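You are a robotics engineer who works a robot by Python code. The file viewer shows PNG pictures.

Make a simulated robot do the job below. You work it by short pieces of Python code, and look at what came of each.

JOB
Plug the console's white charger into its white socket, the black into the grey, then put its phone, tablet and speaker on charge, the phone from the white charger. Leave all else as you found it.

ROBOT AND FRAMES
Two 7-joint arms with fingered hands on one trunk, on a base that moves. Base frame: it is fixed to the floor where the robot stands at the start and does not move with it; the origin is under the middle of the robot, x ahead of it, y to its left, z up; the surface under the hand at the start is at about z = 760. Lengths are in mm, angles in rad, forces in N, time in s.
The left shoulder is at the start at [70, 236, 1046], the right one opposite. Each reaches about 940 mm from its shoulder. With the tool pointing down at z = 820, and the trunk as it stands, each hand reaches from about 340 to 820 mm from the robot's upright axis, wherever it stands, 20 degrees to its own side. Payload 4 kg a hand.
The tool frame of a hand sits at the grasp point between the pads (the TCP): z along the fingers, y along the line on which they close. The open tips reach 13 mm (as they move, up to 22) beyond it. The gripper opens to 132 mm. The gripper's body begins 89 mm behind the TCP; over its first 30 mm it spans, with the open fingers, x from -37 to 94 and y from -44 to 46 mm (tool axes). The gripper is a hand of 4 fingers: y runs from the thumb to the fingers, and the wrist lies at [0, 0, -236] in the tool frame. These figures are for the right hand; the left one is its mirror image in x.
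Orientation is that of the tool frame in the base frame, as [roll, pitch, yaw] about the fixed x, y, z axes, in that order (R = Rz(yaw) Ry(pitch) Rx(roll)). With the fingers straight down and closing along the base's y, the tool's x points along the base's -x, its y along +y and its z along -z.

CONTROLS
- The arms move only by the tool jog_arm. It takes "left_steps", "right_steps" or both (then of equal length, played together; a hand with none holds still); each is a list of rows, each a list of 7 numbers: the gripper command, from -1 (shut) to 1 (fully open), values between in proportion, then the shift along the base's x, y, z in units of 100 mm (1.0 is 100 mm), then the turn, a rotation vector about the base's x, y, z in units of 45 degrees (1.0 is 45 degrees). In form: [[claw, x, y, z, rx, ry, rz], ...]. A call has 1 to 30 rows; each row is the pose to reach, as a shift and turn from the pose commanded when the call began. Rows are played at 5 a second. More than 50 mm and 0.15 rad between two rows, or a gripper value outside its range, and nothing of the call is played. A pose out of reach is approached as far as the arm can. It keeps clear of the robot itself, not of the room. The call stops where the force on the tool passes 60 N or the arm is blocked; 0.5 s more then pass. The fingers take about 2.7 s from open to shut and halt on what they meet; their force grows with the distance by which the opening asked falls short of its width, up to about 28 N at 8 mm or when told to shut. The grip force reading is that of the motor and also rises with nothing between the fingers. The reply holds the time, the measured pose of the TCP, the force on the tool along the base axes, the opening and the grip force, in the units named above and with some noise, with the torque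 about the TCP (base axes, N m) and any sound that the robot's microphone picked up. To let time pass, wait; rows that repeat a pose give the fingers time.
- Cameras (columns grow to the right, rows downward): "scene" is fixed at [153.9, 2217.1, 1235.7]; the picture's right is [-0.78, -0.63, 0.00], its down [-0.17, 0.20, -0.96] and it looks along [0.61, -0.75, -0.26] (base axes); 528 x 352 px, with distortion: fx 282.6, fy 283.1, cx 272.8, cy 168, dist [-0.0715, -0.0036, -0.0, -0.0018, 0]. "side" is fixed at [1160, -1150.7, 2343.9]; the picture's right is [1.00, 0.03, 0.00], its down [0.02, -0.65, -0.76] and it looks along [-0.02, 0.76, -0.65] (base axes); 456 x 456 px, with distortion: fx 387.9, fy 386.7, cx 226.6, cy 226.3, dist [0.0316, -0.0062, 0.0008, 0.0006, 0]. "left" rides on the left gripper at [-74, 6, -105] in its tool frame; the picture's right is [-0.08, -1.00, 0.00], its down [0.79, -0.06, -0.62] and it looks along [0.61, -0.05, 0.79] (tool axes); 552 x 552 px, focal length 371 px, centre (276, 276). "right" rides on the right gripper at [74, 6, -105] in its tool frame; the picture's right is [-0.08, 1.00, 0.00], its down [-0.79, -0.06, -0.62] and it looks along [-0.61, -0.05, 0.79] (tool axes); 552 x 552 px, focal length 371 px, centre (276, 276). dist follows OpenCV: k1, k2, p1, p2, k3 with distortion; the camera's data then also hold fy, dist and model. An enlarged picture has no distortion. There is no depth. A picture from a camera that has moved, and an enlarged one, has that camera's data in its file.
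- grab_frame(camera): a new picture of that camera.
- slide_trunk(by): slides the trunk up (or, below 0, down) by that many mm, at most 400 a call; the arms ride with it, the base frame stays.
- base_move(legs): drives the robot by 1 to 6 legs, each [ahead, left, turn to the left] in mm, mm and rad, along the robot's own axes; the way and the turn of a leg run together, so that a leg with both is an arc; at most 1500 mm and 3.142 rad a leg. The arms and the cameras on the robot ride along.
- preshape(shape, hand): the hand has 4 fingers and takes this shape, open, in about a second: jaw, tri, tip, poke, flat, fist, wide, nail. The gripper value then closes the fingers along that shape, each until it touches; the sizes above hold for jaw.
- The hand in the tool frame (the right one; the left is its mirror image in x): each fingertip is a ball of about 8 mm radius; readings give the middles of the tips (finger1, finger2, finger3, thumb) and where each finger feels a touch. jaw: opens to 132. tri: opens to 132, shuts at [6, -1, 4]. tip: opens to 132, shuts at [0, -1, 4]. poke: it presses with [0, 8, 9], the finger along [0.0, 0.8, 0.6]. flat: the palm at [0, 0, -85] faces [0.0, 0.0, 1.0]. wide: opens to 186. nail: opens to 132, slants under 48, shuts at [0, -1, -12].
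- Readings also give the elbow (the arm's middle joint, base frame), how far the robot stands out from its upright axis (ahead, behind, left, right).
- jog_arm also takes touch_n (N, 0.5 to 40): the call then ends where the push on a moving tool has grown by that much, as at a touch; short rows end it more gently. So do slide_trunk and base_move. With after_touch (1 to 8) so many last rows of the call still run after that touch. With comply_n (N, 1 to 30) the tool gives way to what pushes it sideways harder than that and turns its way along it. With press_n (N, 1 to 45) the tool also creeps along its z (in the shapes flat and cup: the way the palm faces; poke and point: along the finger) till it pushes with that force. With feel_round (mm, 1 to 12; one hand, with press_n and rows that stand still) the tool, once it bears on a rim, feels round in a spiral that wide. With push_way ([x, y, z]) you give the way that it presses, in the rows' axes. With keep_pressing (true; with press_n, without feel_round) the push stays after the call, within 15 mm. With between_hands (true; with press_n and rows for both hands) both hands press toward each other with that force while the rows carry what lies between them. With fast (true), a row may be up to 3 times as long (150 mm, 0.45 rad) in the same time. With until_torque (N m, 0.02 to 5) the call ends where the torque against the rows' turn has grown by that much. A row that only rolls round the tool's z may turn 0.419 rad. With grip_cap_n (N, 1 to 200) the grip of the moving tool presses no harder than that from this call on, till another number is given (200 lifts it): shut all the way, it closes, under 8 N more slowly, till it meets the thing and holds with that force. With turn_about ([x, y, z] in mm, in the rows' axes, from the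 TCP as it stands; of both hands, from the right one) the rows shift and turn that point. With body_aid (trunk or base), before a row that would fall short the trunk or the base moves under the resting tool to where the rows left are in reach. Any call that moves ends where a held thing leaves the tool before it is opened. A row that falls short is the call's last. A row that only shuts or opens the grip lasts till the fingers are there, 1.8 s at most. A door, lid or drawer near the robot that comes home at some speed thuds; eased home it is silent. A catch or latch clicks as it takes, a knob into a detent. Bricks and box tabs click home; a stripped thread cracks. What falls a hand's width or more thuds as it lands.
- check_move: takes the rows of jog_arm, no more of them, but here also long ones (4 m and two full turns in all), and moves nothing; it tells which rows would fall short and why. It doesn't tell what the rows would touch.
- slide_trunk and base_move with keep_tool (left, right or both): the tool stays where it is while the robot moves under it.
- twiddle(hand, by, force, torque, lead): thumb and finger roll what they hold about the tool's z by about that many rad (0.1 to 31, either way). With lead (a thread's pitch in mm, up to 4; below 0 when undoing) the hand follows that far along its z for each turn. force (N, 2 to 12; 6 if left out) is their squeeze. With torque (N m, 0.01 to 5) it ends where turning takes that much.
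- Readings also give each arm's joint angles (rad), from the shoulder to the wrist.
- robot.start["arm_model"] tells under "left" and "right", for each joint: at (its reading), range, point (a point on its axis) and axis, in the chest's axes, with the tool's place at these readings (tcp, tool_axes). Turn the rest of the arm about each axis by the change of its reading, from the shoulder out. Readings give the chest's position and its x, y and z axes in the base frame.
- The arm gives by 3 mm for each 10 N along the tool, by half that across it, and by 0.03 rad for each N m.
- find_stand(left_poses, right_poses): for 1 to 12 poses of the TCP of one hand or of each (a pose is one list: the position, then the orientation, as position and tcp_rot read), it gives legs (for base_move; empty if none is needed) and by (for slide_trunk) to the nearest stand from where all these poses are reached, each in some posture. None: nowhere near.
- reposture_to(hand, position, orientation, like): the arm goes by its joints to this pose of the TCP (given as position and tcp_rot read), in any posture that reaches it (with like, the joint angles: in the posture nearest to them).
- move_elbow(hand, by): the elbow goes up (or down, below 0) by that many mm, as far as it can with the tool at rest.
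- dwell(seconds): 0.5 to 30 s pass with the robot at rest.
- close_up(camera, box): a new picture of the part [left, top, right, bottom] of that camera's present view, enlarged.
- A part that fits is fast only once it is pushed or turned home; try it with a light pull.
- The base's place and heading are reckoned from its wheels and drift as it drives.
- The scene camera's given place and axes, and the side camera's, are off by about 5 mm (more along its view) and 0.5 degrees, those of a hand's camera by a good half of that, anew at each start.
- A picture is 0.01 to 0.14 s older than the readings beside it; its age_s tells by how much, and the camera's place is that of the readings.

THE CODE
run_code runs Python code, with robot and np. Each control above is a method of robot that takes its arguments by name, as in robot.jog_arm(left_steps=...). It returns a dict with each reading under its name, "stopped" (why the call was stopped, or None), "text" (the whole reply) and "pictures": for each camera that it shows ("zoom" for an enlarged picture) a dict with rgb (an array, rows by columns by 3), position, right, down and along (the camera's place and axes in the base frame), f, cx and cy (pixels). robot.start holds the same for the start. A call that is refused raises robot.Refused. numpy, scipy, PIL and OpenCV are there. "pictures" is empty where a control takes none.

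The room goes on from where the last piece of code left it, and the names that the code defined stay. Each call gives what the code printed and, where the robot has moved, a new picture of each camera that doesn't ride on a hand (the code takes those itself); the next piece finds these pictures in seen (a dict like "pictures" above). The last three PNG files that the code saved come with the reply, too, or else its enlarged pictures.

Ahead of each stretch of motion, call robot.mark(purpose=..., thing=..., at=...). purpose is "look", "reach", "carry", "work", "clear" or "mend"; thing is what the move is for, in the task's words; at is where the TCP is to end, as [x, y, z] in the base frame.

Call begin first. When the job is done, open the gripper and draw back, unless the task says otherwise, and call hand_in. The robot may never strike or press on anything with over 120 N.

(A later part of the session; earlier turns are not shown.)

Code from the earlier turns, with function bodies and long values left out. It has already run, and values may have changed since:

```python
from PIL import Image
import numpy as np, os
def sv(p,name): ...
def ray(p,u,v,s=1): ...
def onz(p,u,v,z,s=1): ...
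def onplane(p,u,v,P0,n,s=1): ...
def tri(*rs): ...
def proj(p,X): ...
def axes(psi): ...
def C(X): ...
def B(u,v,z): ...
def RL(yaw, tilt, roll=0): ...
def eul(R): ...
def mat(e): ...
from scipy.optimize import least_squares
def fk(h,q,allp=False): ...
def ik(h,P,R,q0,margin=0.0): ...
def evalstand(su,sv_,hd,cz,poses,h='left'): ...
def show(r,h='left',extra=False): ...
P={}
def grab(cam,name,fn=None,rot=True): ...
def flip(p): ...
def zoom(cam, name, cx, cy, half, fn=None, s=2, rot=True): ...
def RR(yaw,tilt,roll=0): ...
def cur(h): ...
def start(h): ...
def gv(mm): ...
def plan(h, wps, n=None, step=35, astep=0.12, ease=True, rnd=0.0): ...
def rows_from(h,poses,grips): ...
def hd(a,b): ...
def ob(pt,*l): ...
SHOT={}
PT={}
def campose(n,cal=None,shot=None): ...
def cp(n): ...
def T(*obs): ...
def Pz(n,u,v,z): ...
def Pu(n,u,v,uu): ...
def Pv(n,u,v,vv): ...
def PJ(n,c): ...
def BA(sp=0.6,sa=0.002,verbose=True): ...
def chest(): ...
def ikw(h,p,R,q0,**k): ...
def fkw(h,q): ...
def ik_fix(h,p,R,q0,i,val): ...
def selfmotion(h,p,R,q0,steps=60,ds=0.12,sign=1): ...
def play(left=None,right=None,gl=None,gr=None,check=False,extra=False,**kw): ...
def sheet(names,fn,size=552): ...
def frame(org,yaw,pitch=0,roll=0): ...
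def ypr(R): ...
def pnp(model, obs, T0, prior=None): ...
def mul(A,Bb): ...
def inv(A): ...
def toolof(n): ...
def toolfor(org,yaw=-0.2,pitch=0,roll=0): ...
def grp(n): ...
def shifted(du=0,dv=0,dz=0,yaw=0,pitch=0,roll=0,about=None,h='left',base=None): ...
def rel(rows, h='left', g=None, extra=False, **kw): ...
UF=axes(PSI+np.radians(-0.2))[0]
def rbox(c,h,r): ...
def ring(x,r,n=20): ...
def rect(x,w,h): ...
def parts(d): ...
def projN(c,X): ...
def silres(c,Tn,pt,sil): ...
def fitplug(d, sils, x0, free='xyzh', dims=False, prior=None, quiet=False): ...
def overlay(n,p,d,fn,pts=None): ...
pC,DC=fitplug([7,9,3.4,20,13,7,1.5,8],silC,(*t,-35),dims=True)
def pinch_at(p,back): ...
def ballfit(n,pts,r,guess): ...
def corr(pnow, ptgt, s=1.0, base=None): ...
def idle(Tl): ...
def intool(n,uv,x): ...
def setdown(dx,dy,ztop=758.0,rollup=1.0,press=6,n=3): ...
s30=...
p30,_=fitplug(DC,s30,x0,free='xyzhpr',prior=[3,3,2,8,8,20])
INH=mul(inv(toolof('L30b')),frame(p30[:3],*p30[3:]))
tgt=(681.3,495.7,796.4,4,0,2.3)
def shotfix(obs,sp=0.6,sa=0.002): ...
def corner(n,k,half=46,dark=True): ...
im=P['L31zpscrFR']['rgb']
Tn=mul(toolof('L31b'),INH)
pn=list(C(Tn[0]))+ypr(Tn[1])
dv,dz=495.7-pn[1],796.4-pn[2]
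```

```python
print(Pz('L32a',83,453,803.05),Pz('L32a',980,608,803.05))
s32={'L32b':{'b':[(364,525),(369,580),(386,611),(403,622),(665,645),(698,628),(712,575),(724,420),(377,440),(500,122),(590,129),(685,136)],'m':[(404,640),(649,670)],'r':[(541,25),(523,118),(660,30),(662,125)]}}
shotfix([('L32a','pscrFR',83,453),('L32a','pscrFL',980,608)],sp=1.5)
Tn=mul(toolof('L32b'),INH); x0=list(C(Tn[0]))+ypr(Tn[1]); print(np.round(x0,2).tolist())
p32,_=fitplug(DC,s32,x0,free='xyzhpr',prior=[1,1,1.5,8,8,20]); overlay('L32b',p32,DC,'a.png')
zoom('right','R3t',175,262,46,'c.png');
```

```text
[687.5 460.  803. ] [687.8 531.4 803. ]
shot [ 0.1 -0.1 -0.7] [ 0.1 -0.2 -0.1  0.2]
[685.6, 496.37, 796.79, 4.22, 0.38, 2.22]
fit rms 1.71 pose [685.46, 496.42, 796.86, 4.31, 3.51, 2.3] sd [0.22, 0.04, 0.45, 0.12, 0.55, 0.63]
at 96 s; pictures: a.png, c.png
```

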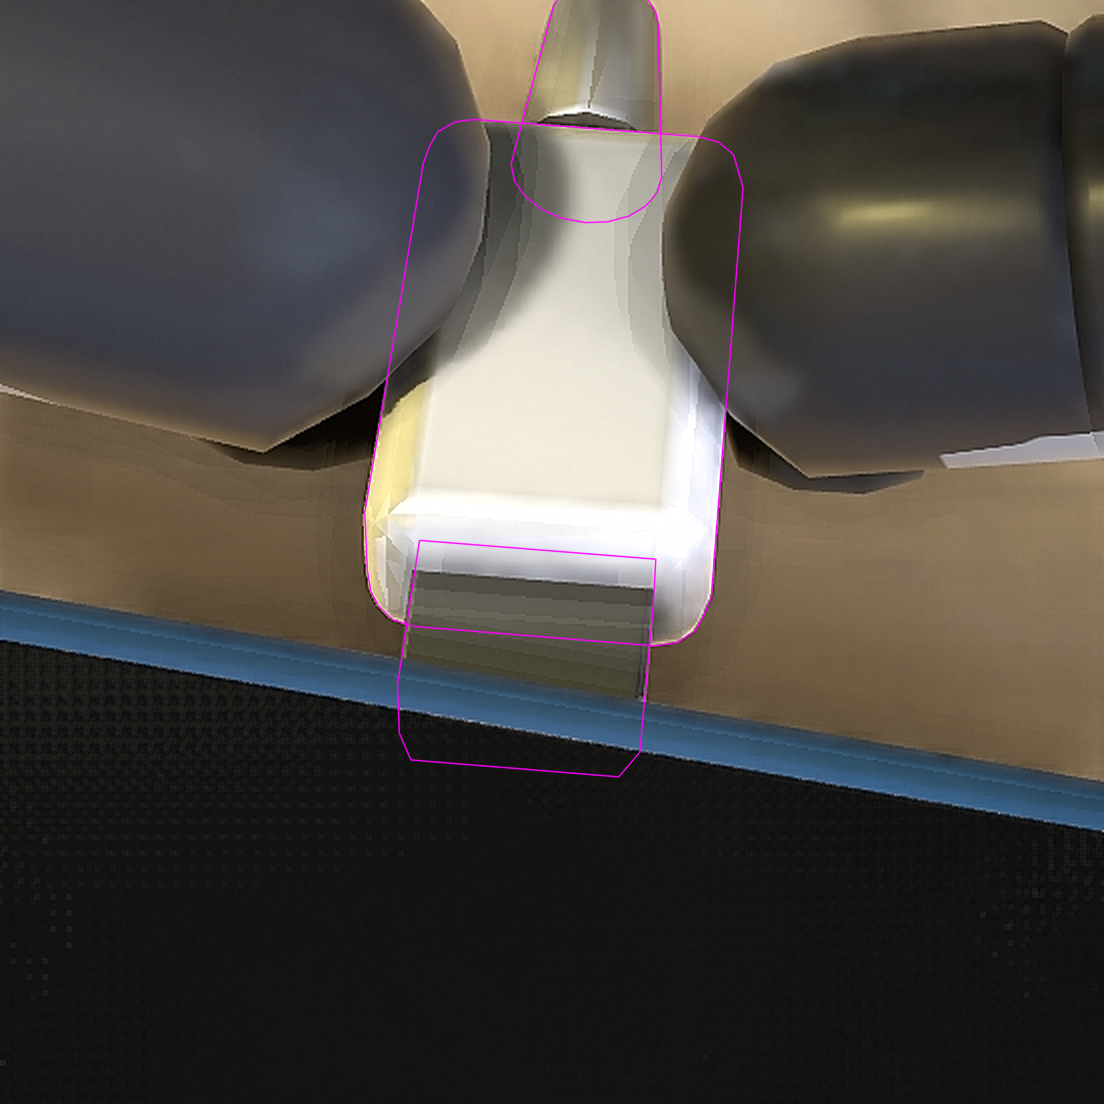

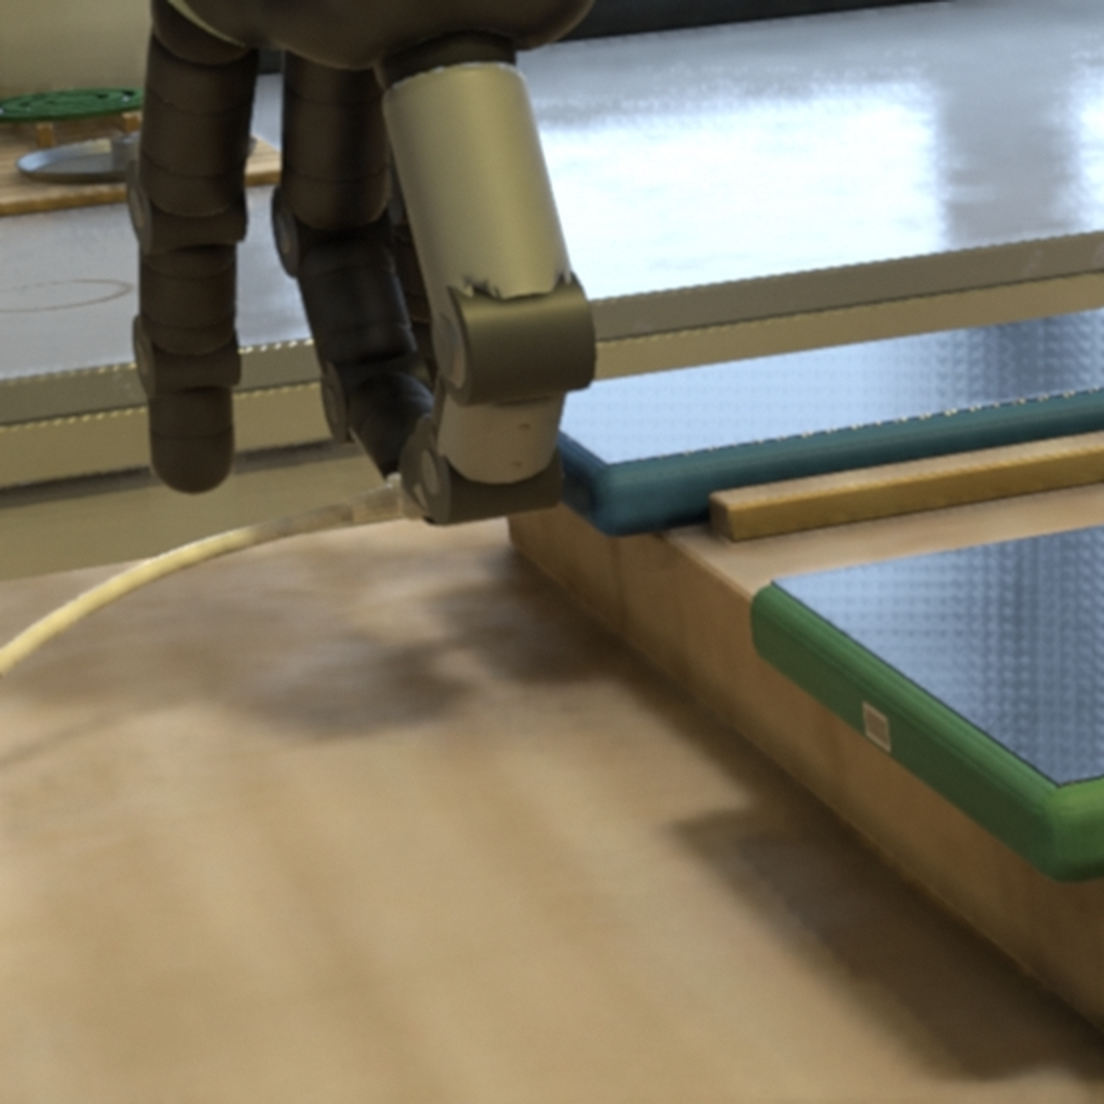

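```python
r=rel([(0.3,-0.6,0.4)]*6,press_n=10,push_way=UF.tolist(),extra=True)
grab('left','L33'); zoom('left','L33a',266,330,150,'b.png'); zoom('left','L33b',266,305,60,'a.png');
```

```text
t 96.9 stop: None | pos(c) [667.1 497.1 787.9] F(c) [-8.9 -0.3  1.1] T(c) [-0.02, -0.07, 0.02] open 4.4 grip 22.0
   left_tcp_rot: [3.072, -0.022, -2.841]
   left_mean force: [-8.41, -1.49, 0.93]
   left_fingertips: [[-22.6, 78.1, 3.8], [-0.2, 10.6, -9.5], [22.9, 77.6, 2.6], [-0.2, -14.2, -13.0]]
   left_touch: [-, [0.0, 5.1, -5.9], -, [0.7, -6.9, -5.7]]
   left_joint angles: [1.646, 0.749, -2.22, 1.375, -1.052, 0.129, -2.37]
   left_elbow: [315.8, 663.6, 1249.2]
   right_mean force: [0.15, -0.06, 0.01]
   left joints allow a turn about the tool's z of: [0.698, -5.585]
at 97 s; pictures: scene, side, b.png, a.png
```

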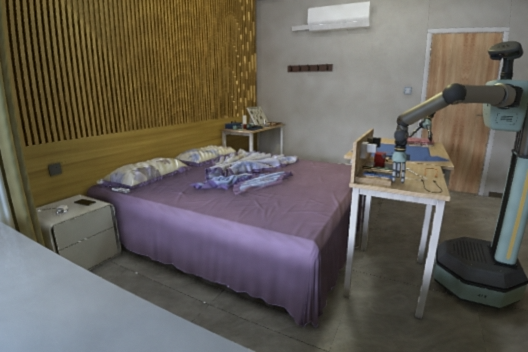

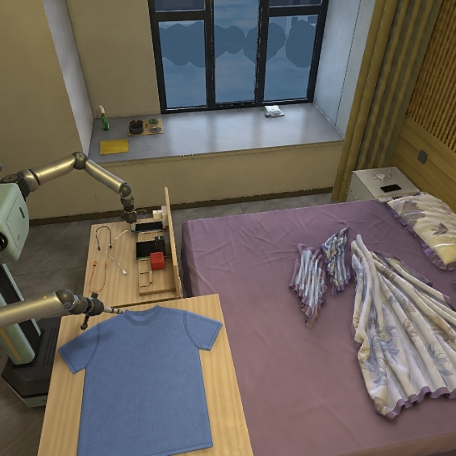

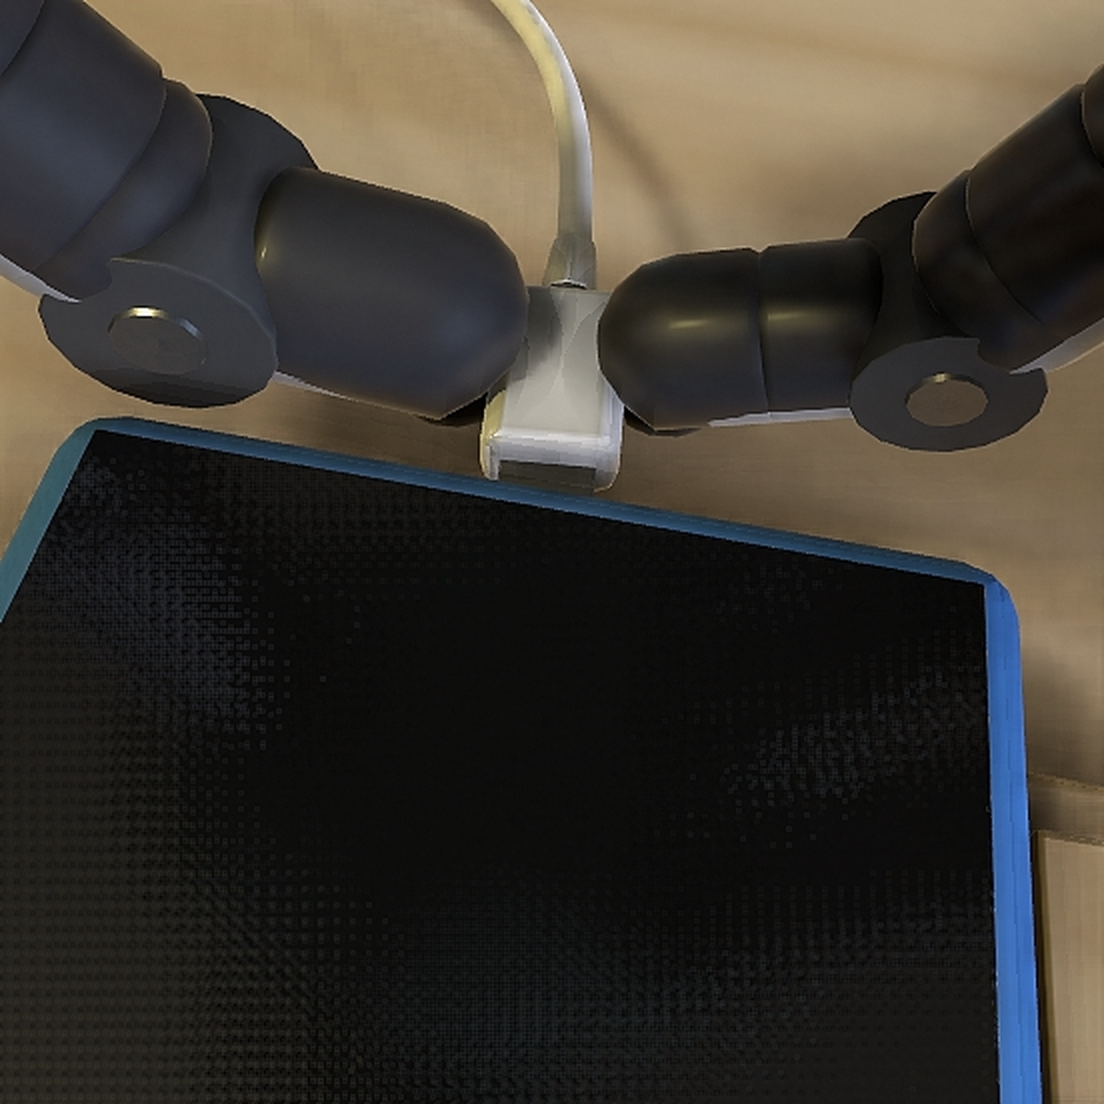

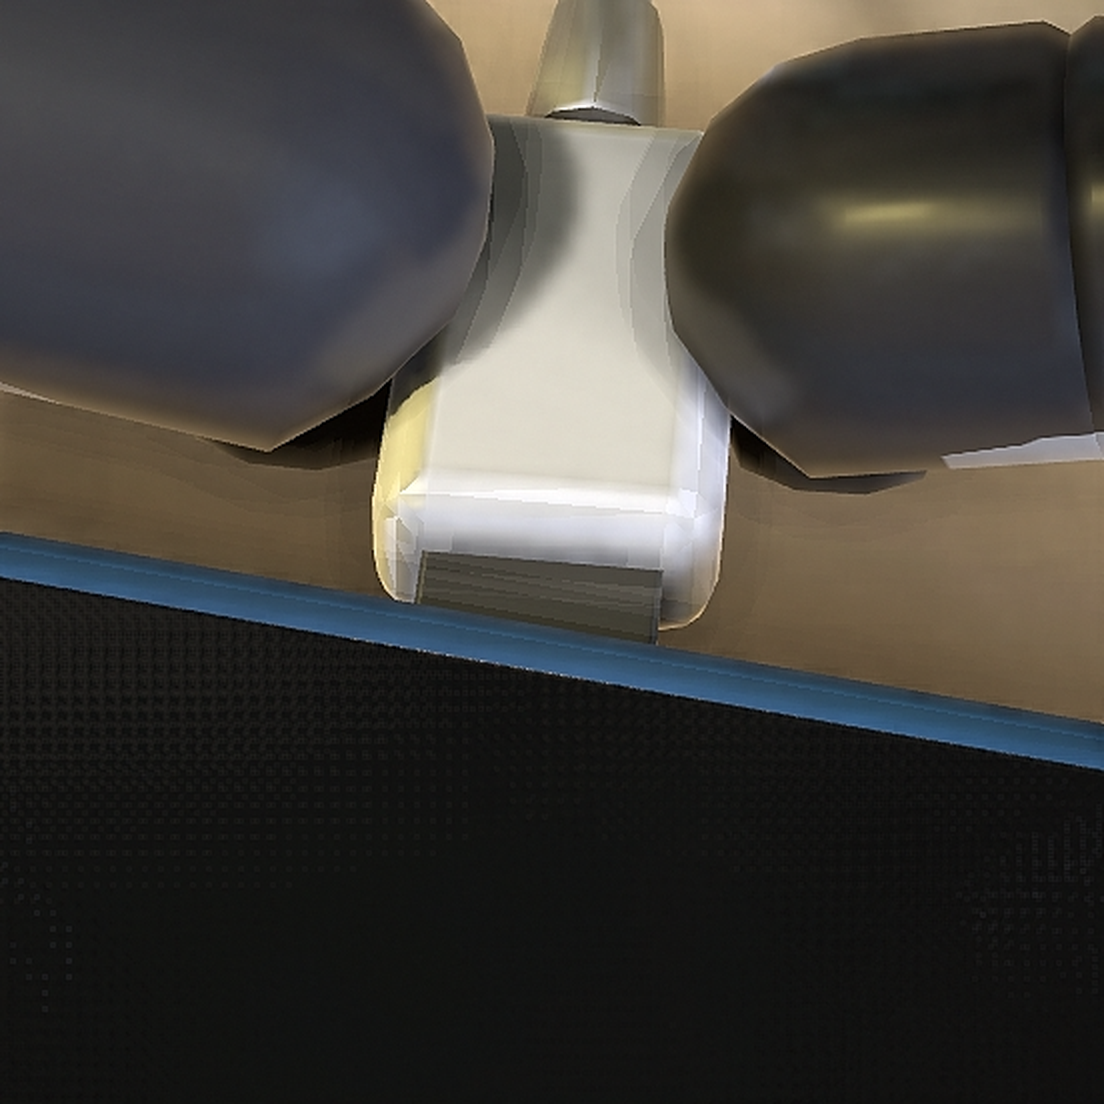

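```python
r=rel([(0,0,0)]*6,press_n=17,push_way=UF.tolist(),extra=True)
grab('left','L34'); zoom('left','L34a',266,330,150,'b.png'); zoom('left','L34b',266,305,60,'a.png');
```

```text
t 98.4 stop: None | pos(c) [672.3 497.7 788.9] F(c) [-14.9  -1.    2. ] T(c) [0.02, -0.08, -0.06] open 4.5 grip 22.2
   left_tcp_rot: [3.074, -0.027, -2.842]
   left_mean force: [-12.42, -3.23, 1.72]
   left_fingertips: [[-22.6, 78.1, 3.8], [-0.2, 10.6, -9.5], [22.9, 77.6, 2.6], [-0.2, -14.2, -13.0]]
   left_touch: [[-30.2, 77.3, 4.7], [-1.5, 4.5, -4.0], -, [-1.6, -7.1, -5.6]]
   left_joint angles: [1.641, 0.733, -2.22, 1.344, -1.056, 0.147, -2.382]
   left_elbow: [319.2, 658.1, 1249.1]
   right_mean force: [-0.14, 0.06, 0.02]
   left joints allow a turn about the tool's z of: [0.698, -5.585]
at 99 s; pictures: scene, side, b.png, a.png
```

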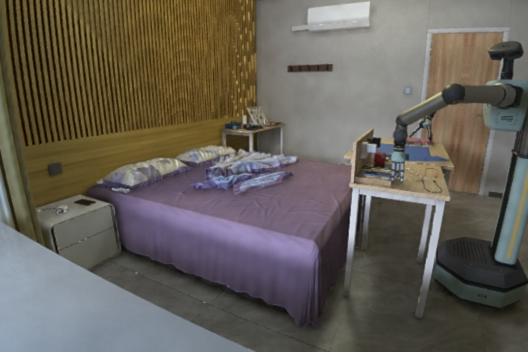

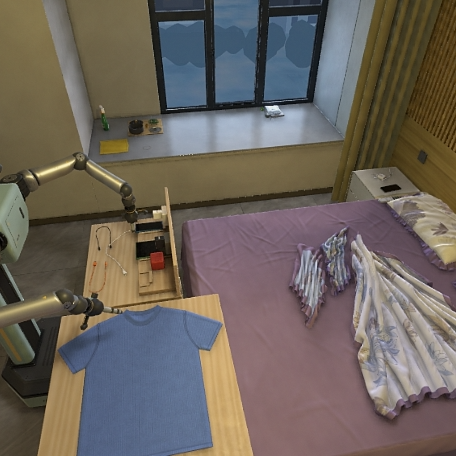

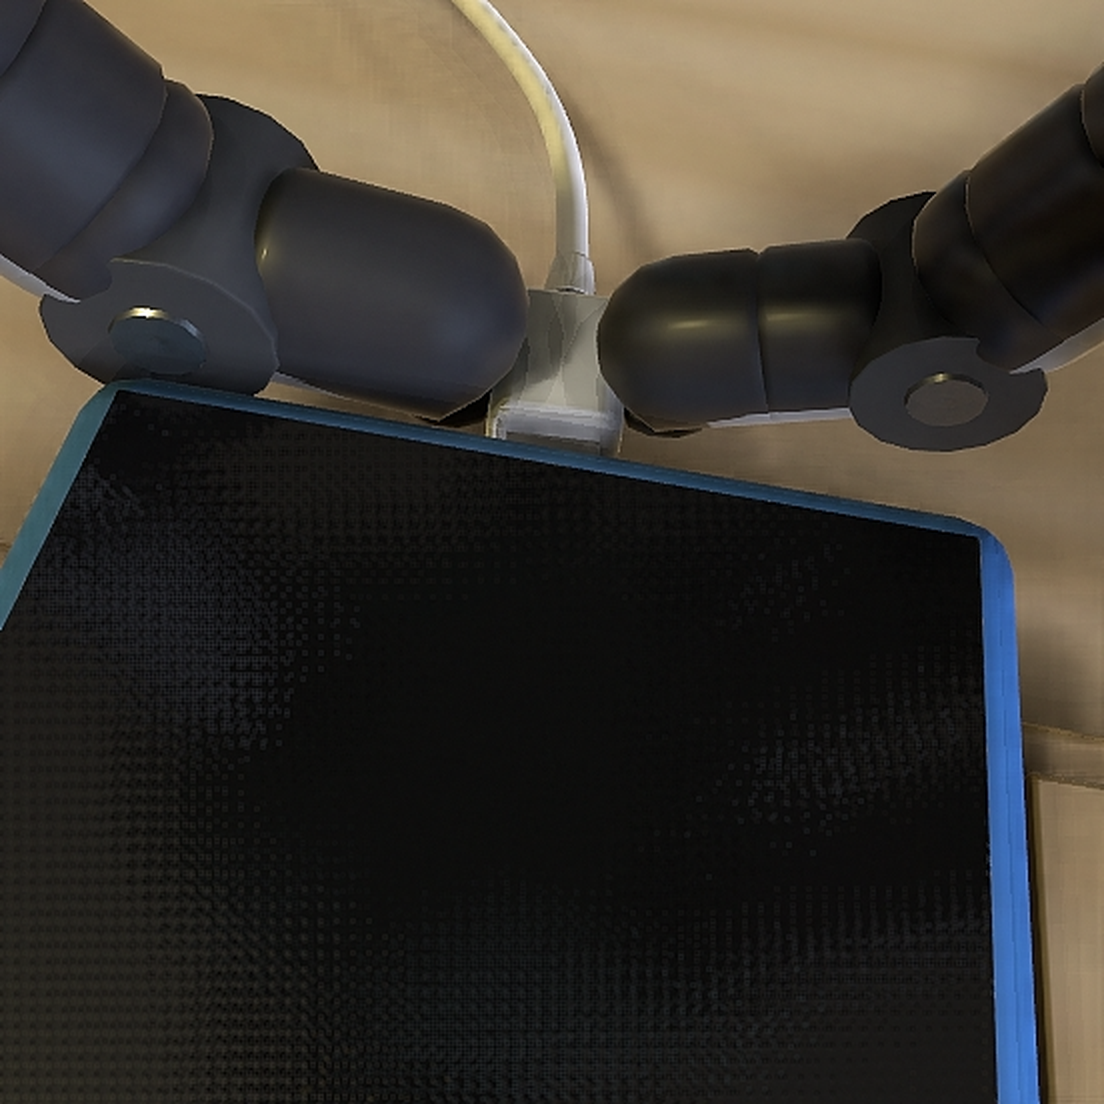

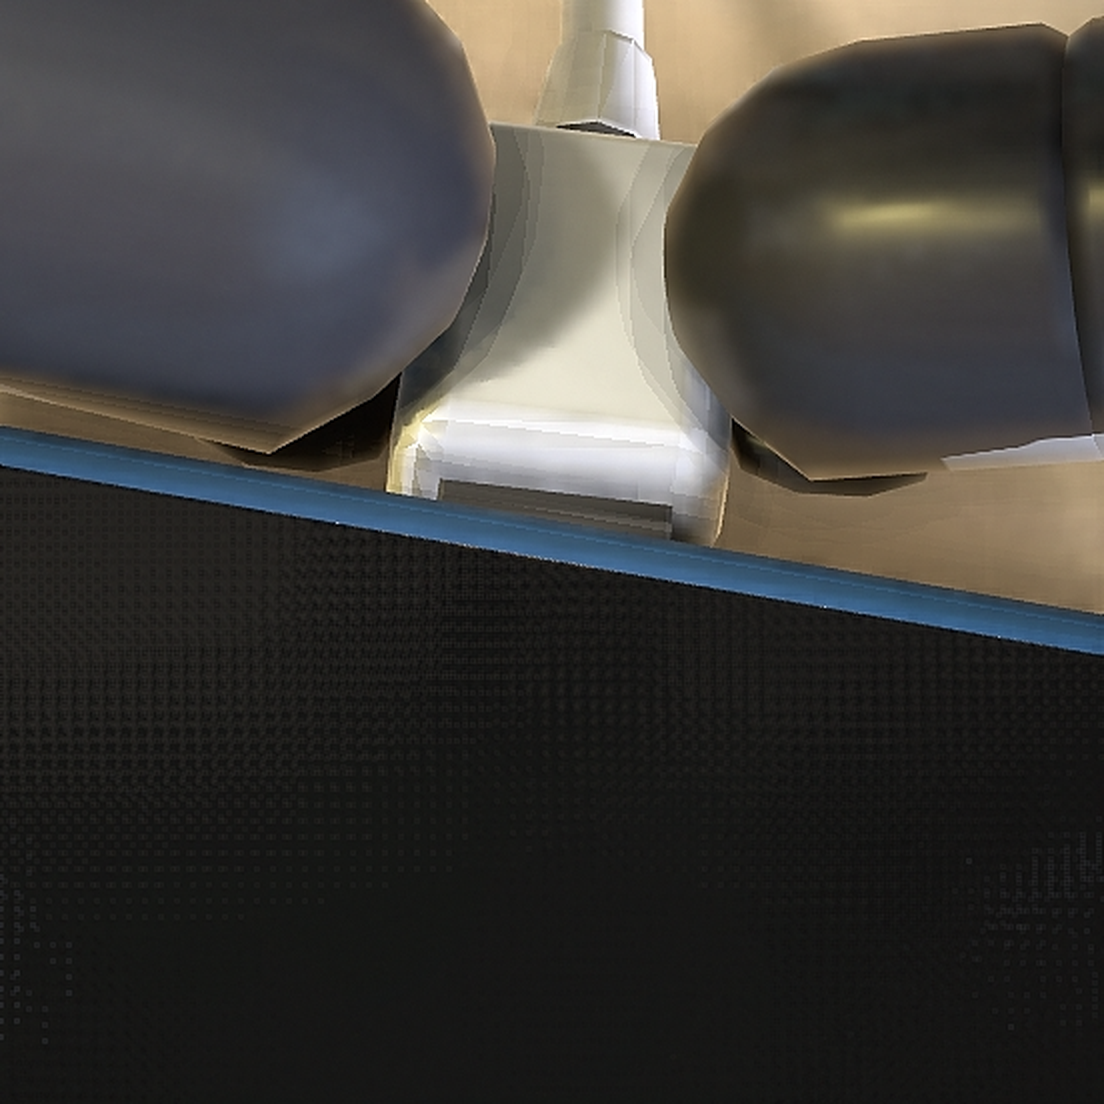

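```python
print(Pz('L34a',117,390,803.05),Pz('L34a',979,537,803.05), 'L33',Pz('L33a',95,431,803.05),Pz('L33a',985,584,803.05))
s34={'L34b':{'b':[(386,470),(398,385),(728,470),(722,525),(716,543),(500,125),(590,134),(690,145)],'m':[(437,492),(672,530)],'r':[(565,45),(535,120),(655,65),(660,135)]}}
Tn=mul(toolof('L34b'),INH); x0=list(C(Tn[0]))+ypr(Tn[1]); print(np.round(x0,2).tolist())
zoom('right','R3u',175,262,46,'c.png'); zoom('scene','S4',396,172,14,'b.png')
# corners where the metal meets the body, as extra points
def fit2(d,sils,pts,x0,prior,lab=''):
    x0=np.array(x0,float); cps={n:cp(n) for n in set(sils)|{q[0] for q in pts}}; pt=parts(d)
    def f(x):
        p=x0+x; Tn=frame(p[:3],*p[3:])
        res=[silres(cps[n],Tn,pt,s) for n,s in sils.items()]+[proj(cps[n],Tn[0]+Tn[1]@np.array(X))-np.array(uv) for n,X,uv in pts]
        return np.r_[np.concatenate(res)/1.5,x/np.array(prior)]
    s=least_squares(f,np.zeros(6),loss='soft_l1',f_scale=1.5); p=x0+s.x; sd=np.sqrt(np.diag(np.linalg.pinv(s.jac.T@s.jac)))
    print(lab,'fit rms',round(float(np.sqrt(np.mean(s.fun**2))*1.5),2),'pose',p.round(2).tolist(),'sd',sd.round(2).tolist()); return p
mR=[-DC[0],-DC[1]/2,DC[2]/2]; mL=[-DC[0],DC[1]/2,DC[2]/2]
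p=fit2(DC,s30,[('L30b',mR,(412,573)),('L30b',mL,(651,592))],p30,[3,3,2,8,20,20],'L30')
p34=fit2(DC,s34,[('L34b',mR,(439,480)),('L34b',mL,(672,506))],x0,[3,3,2,8,20,20],'L34'); overlay('L34b',p34,DC,'a.png')
```

```text
[687.3 461.5 803. ] [687.5 532.2 803. ] L33 [686.2 460.  803. ] [686.3 531.9 803. ]
[691.23, 497.35, 796.87, 4.24, -0.24, 2.45]
L30 fit rms 2.15 pose [673.57, 494.28, 794.29, 3.66, -1.18, 2.94] sd [0.22, 0.04, 0.42, 0.1, 0.51, 0.62]
L34 fit rms 1.23 pose [687.25, 497.42, 797.58, 4.34, 13.79, -0.45] sd [0.28, 0.04, 0.4, 0.15, 0.24, 0.49]
at 99 s; pictures: c.png, b.png, a.png
```

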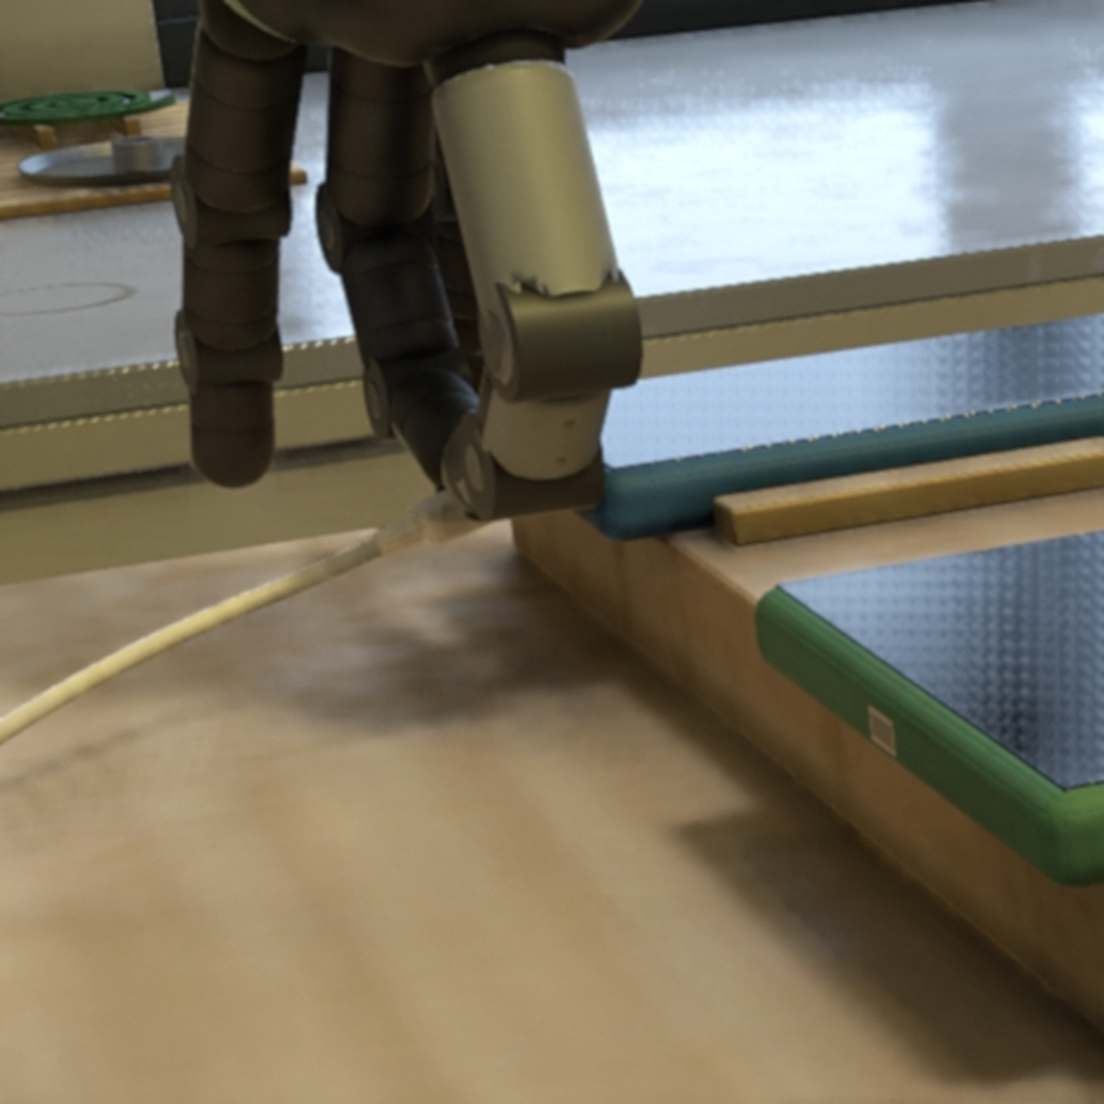

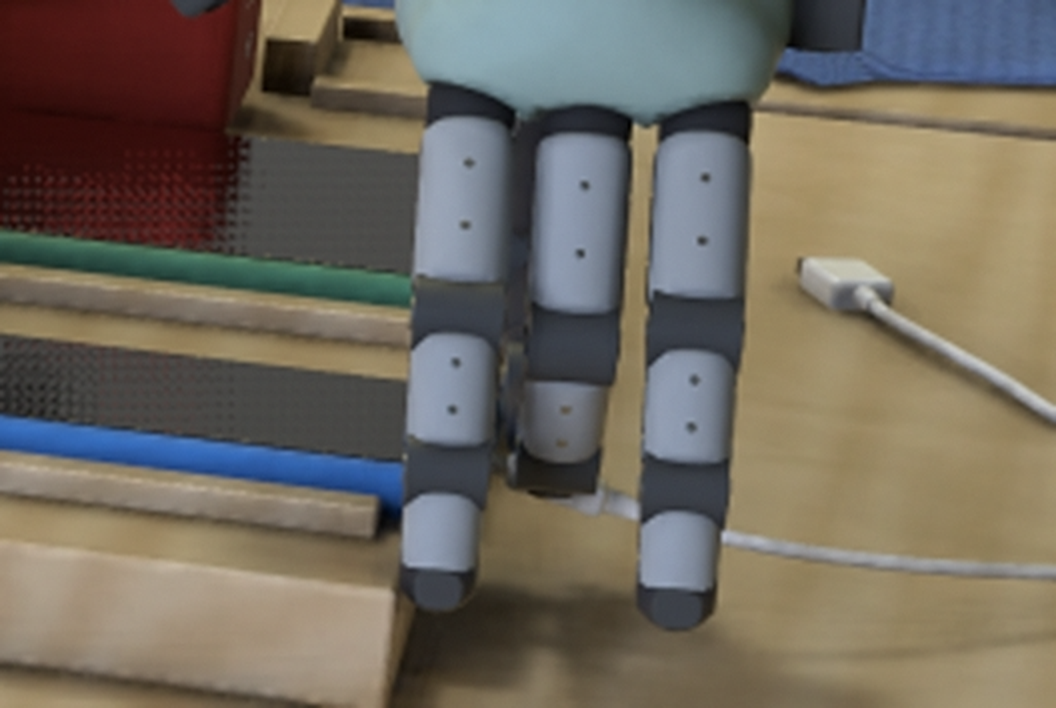

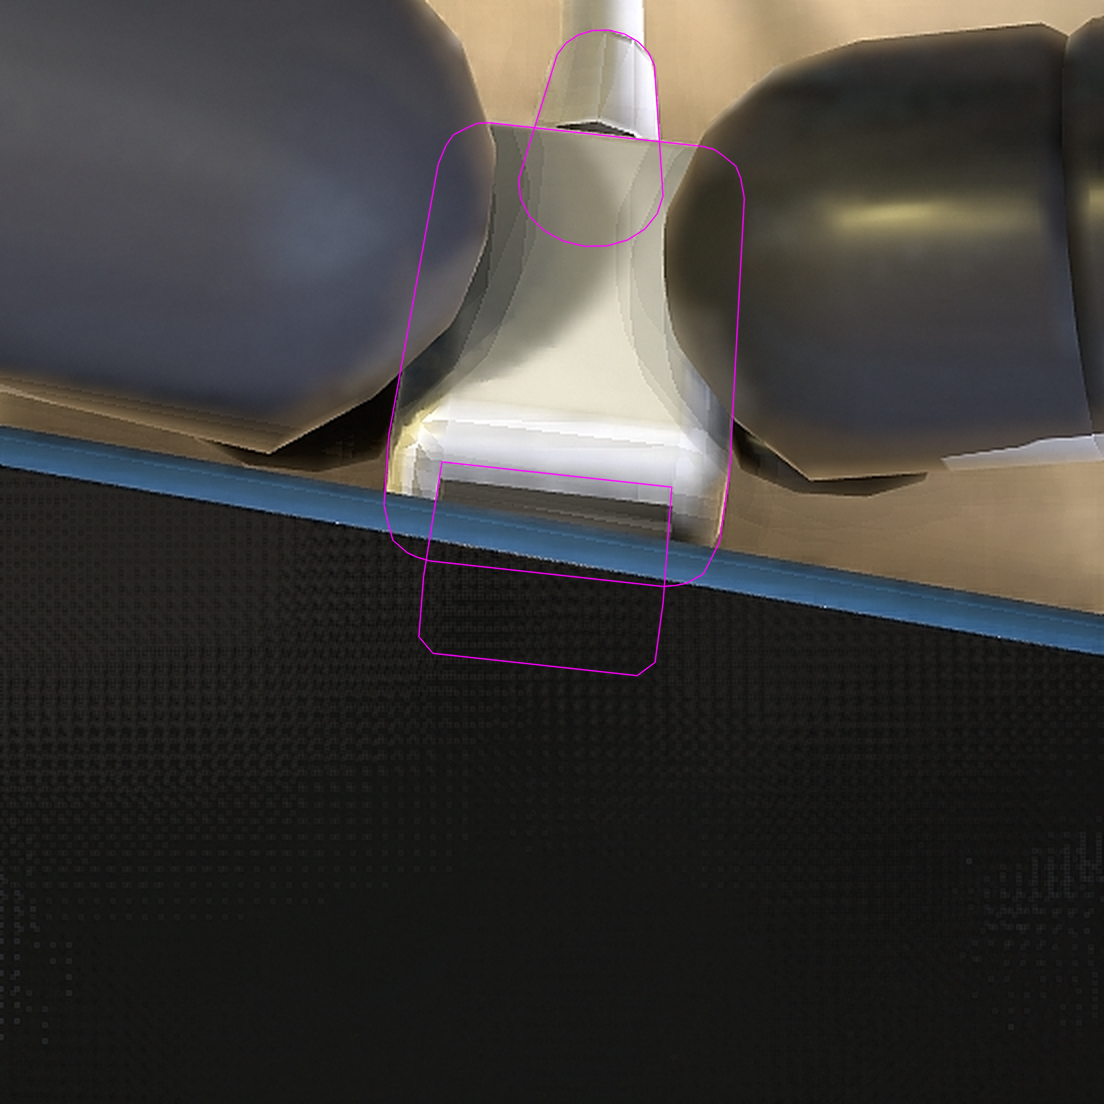

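```python
robot.mark(purpose='mend',thing='white cable into the phone',at=B(674,497,793).tolist())
r=rel([(-1.5,0,0.5),(-2,-0.2,2),(-2,-0.4,3.6),(-2,-0.4,3.6)],grip_cap_n=28,extra=True)
grab('left','L35'); zoom('left','L35a',266,330,150,'b.png'); zoom('left','L35b',266,305,60,'a.png'); zoom('right','R3v',175,262,46,'c.png');
```

```text
t 99.4 stop: None | pos(c) [671.7 498.  789.3] F(c) [-10.8  -0.4  -2.1] T(c) [-0.02, -0.04, -0.04] open 3.7 grip 27.9
   left_tcp_rot: [3.071, -0.029, -2.845]
   left_fingertips: [[-22.6, 78.1, 3.8], [-0.2, 10.6, -9.5], [22.9, 77.6, 2.6], [-0.2, -14.2, -13.0]]
   left_touch: [-, [-2.1, 5.1, -3.8], -, [-2.1, -6.9, -4.6]]
   left_joint angles: [1.646, 0.738, -2.22, 1.354, -1.059, 0.145, -2.381]
   left_elbow: [317.1, 657.9, 1249.0]
   left joints allow a turn about the tool's z of: [0.698, -5.585]
at 99 s; pictures: scene, side, b.png, a.png, c.png
```

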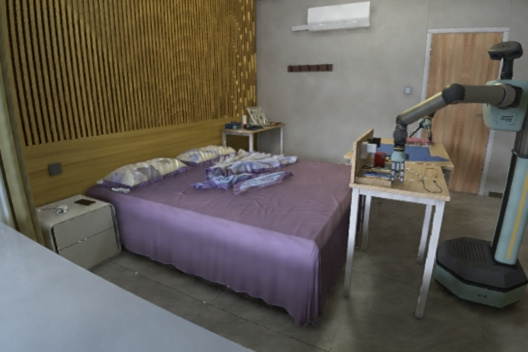

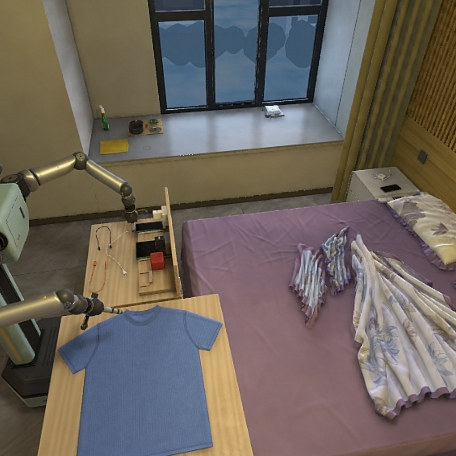

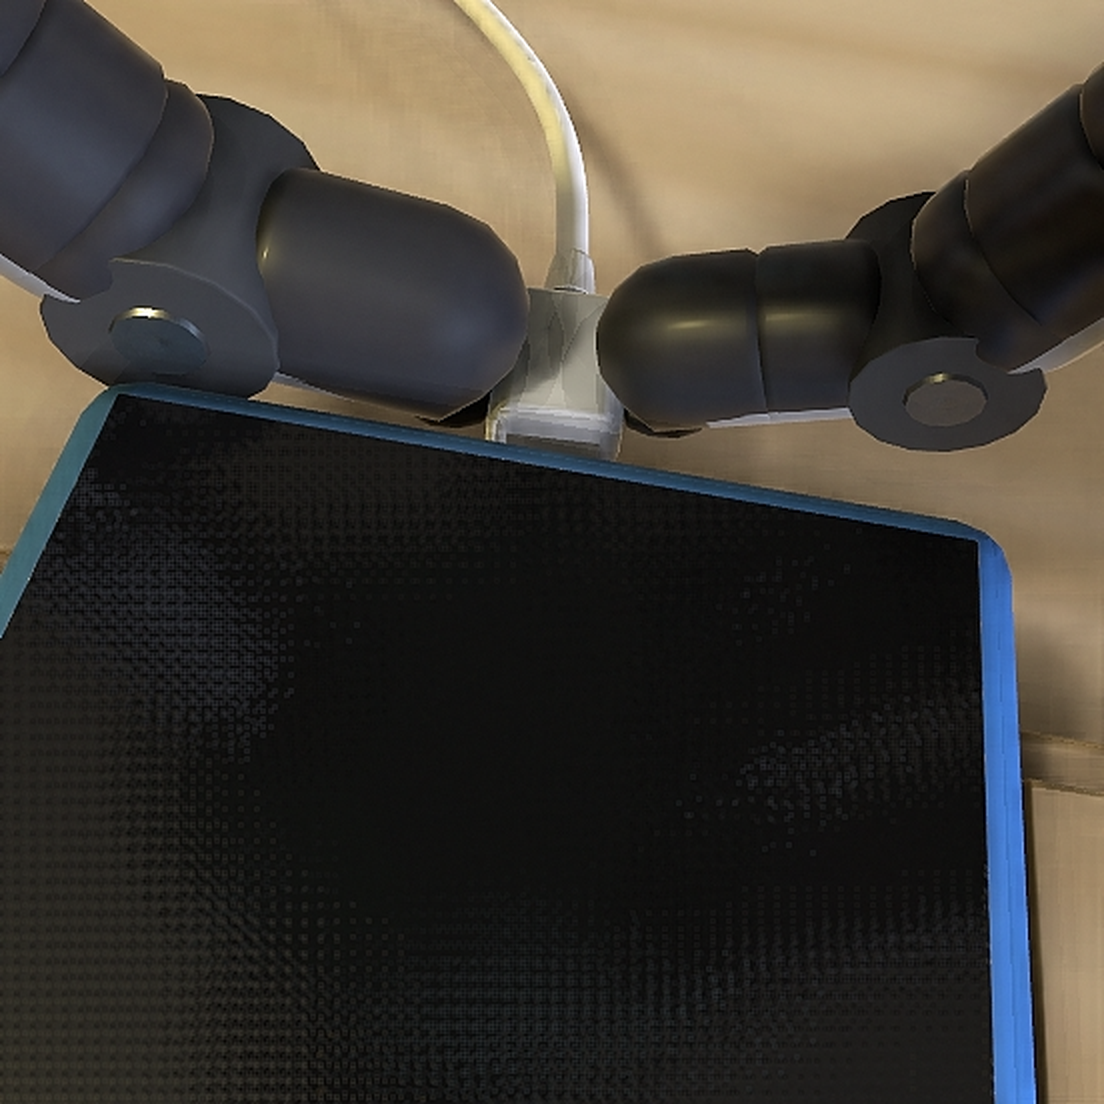

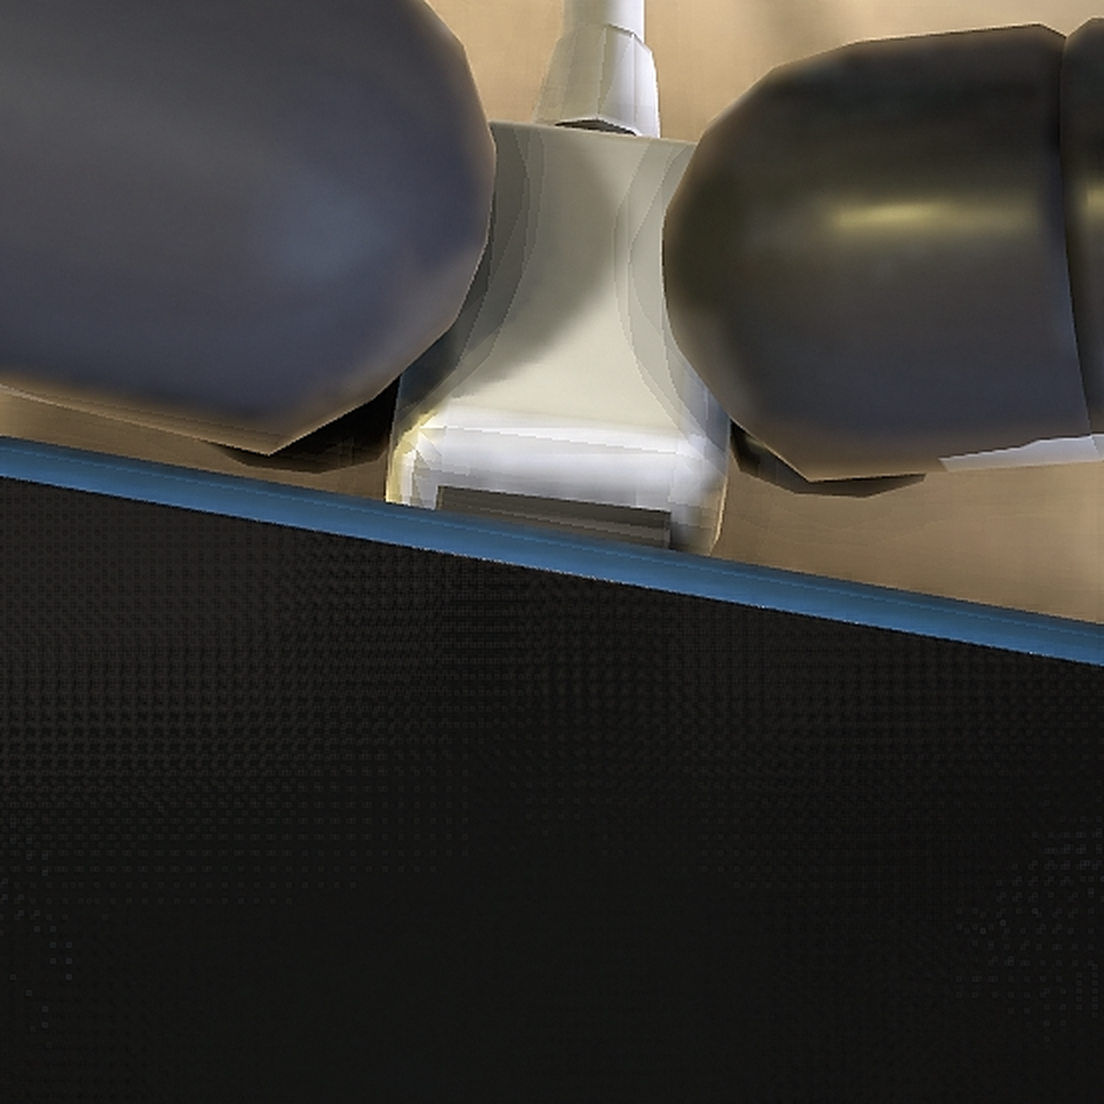

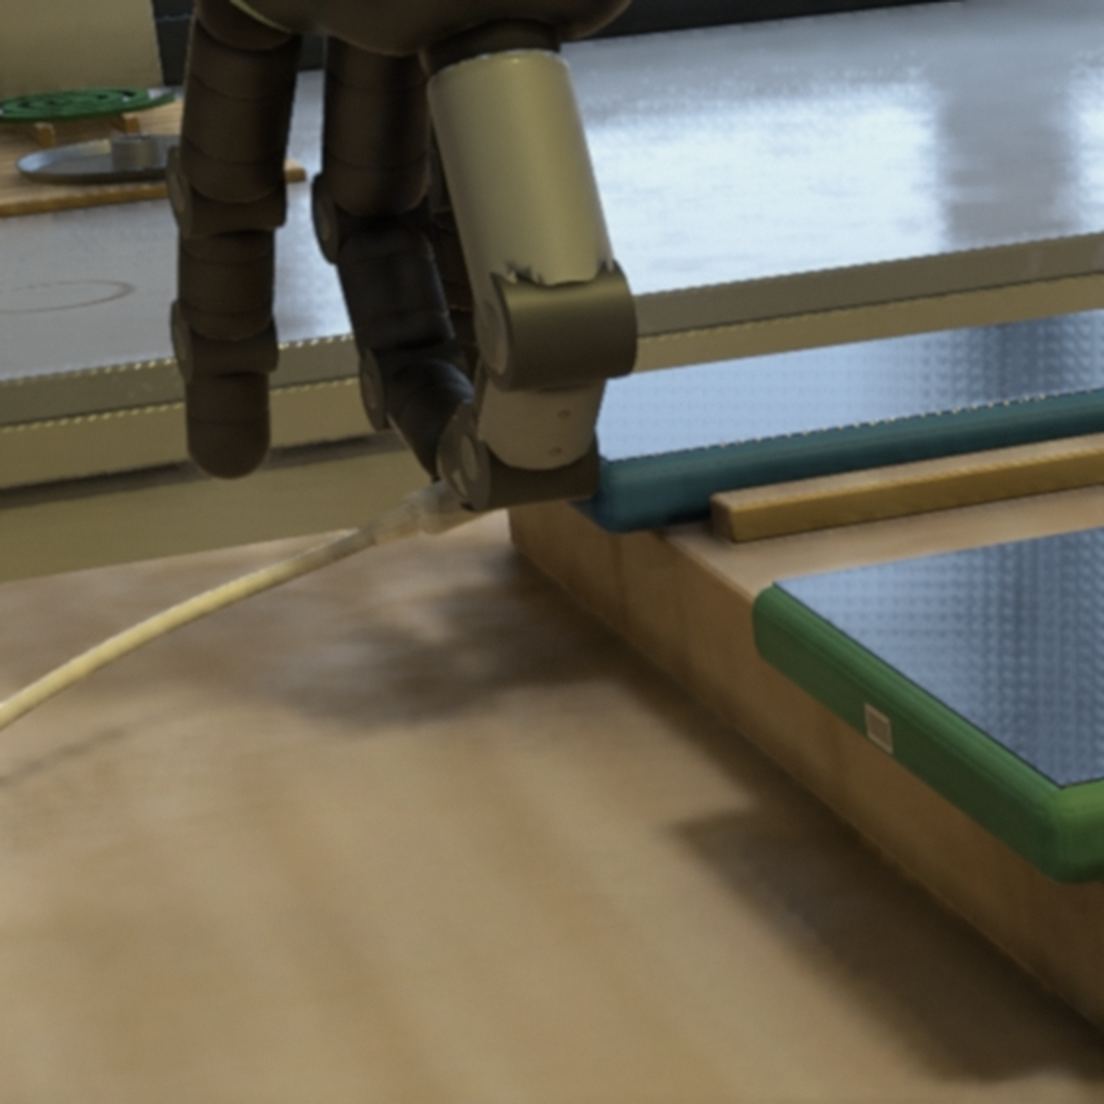

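```python
r=rel([(-2,0,-1.3),(-3.8,0,-2.2)])
r=rel([(-0.5,0,0)],g=gv(17),extra=True)
grab('left','L36'); zoom('left','L36a',266,330,150,'b.png'); zoom('left','L36b',266,305,60,'a.png'); zoom('right','R3w',175,262,46,'c.png');
```

```text
t 100.1 stop: None | pos(c) [671.6 496.8 789.7] F(c) [-4.3  0.5 -0.5] T(c) [0.02, 0.01, -0.04] open 3.7 grip 27.7
   left_touch: [-, [-3.3, 4.8, -3.8], -, [-2.0, -6.7, -5.0]]
   left joints allow a turn about the tool's z of: [0.698, -5.585]
t 102.0 stop: None | pos(c) [672.2 497.4 790.2] F(c) [-1.1  1.3  1.2] T(c) [-0.05, -0.06, -0.06] open 18.8 grip 0.0
   left_tcp_rot: [3.073, -0.023, -2.844]
   left_fingertips: [[-22.8, 99.0, -9.6], [-0.2, 17.1, -9.9], [23.6, 100.1, -9.4], [-0.5, -22.0, -12.9]]
   left_touch: [-, -, -, [-8.4, -40.6, -15.2]]
   left_joint angles: [1.648, 0.744, -2.217, 1.365, -1.056, 0.134, -2.377]
   left_elbow: [316.4, 659.0, 1249.6]
   left joints allow a turn about the tool's z of: [0.698, -5.585]
at 102 s; pictures: scene, side, b.png, a.png, c.png
```

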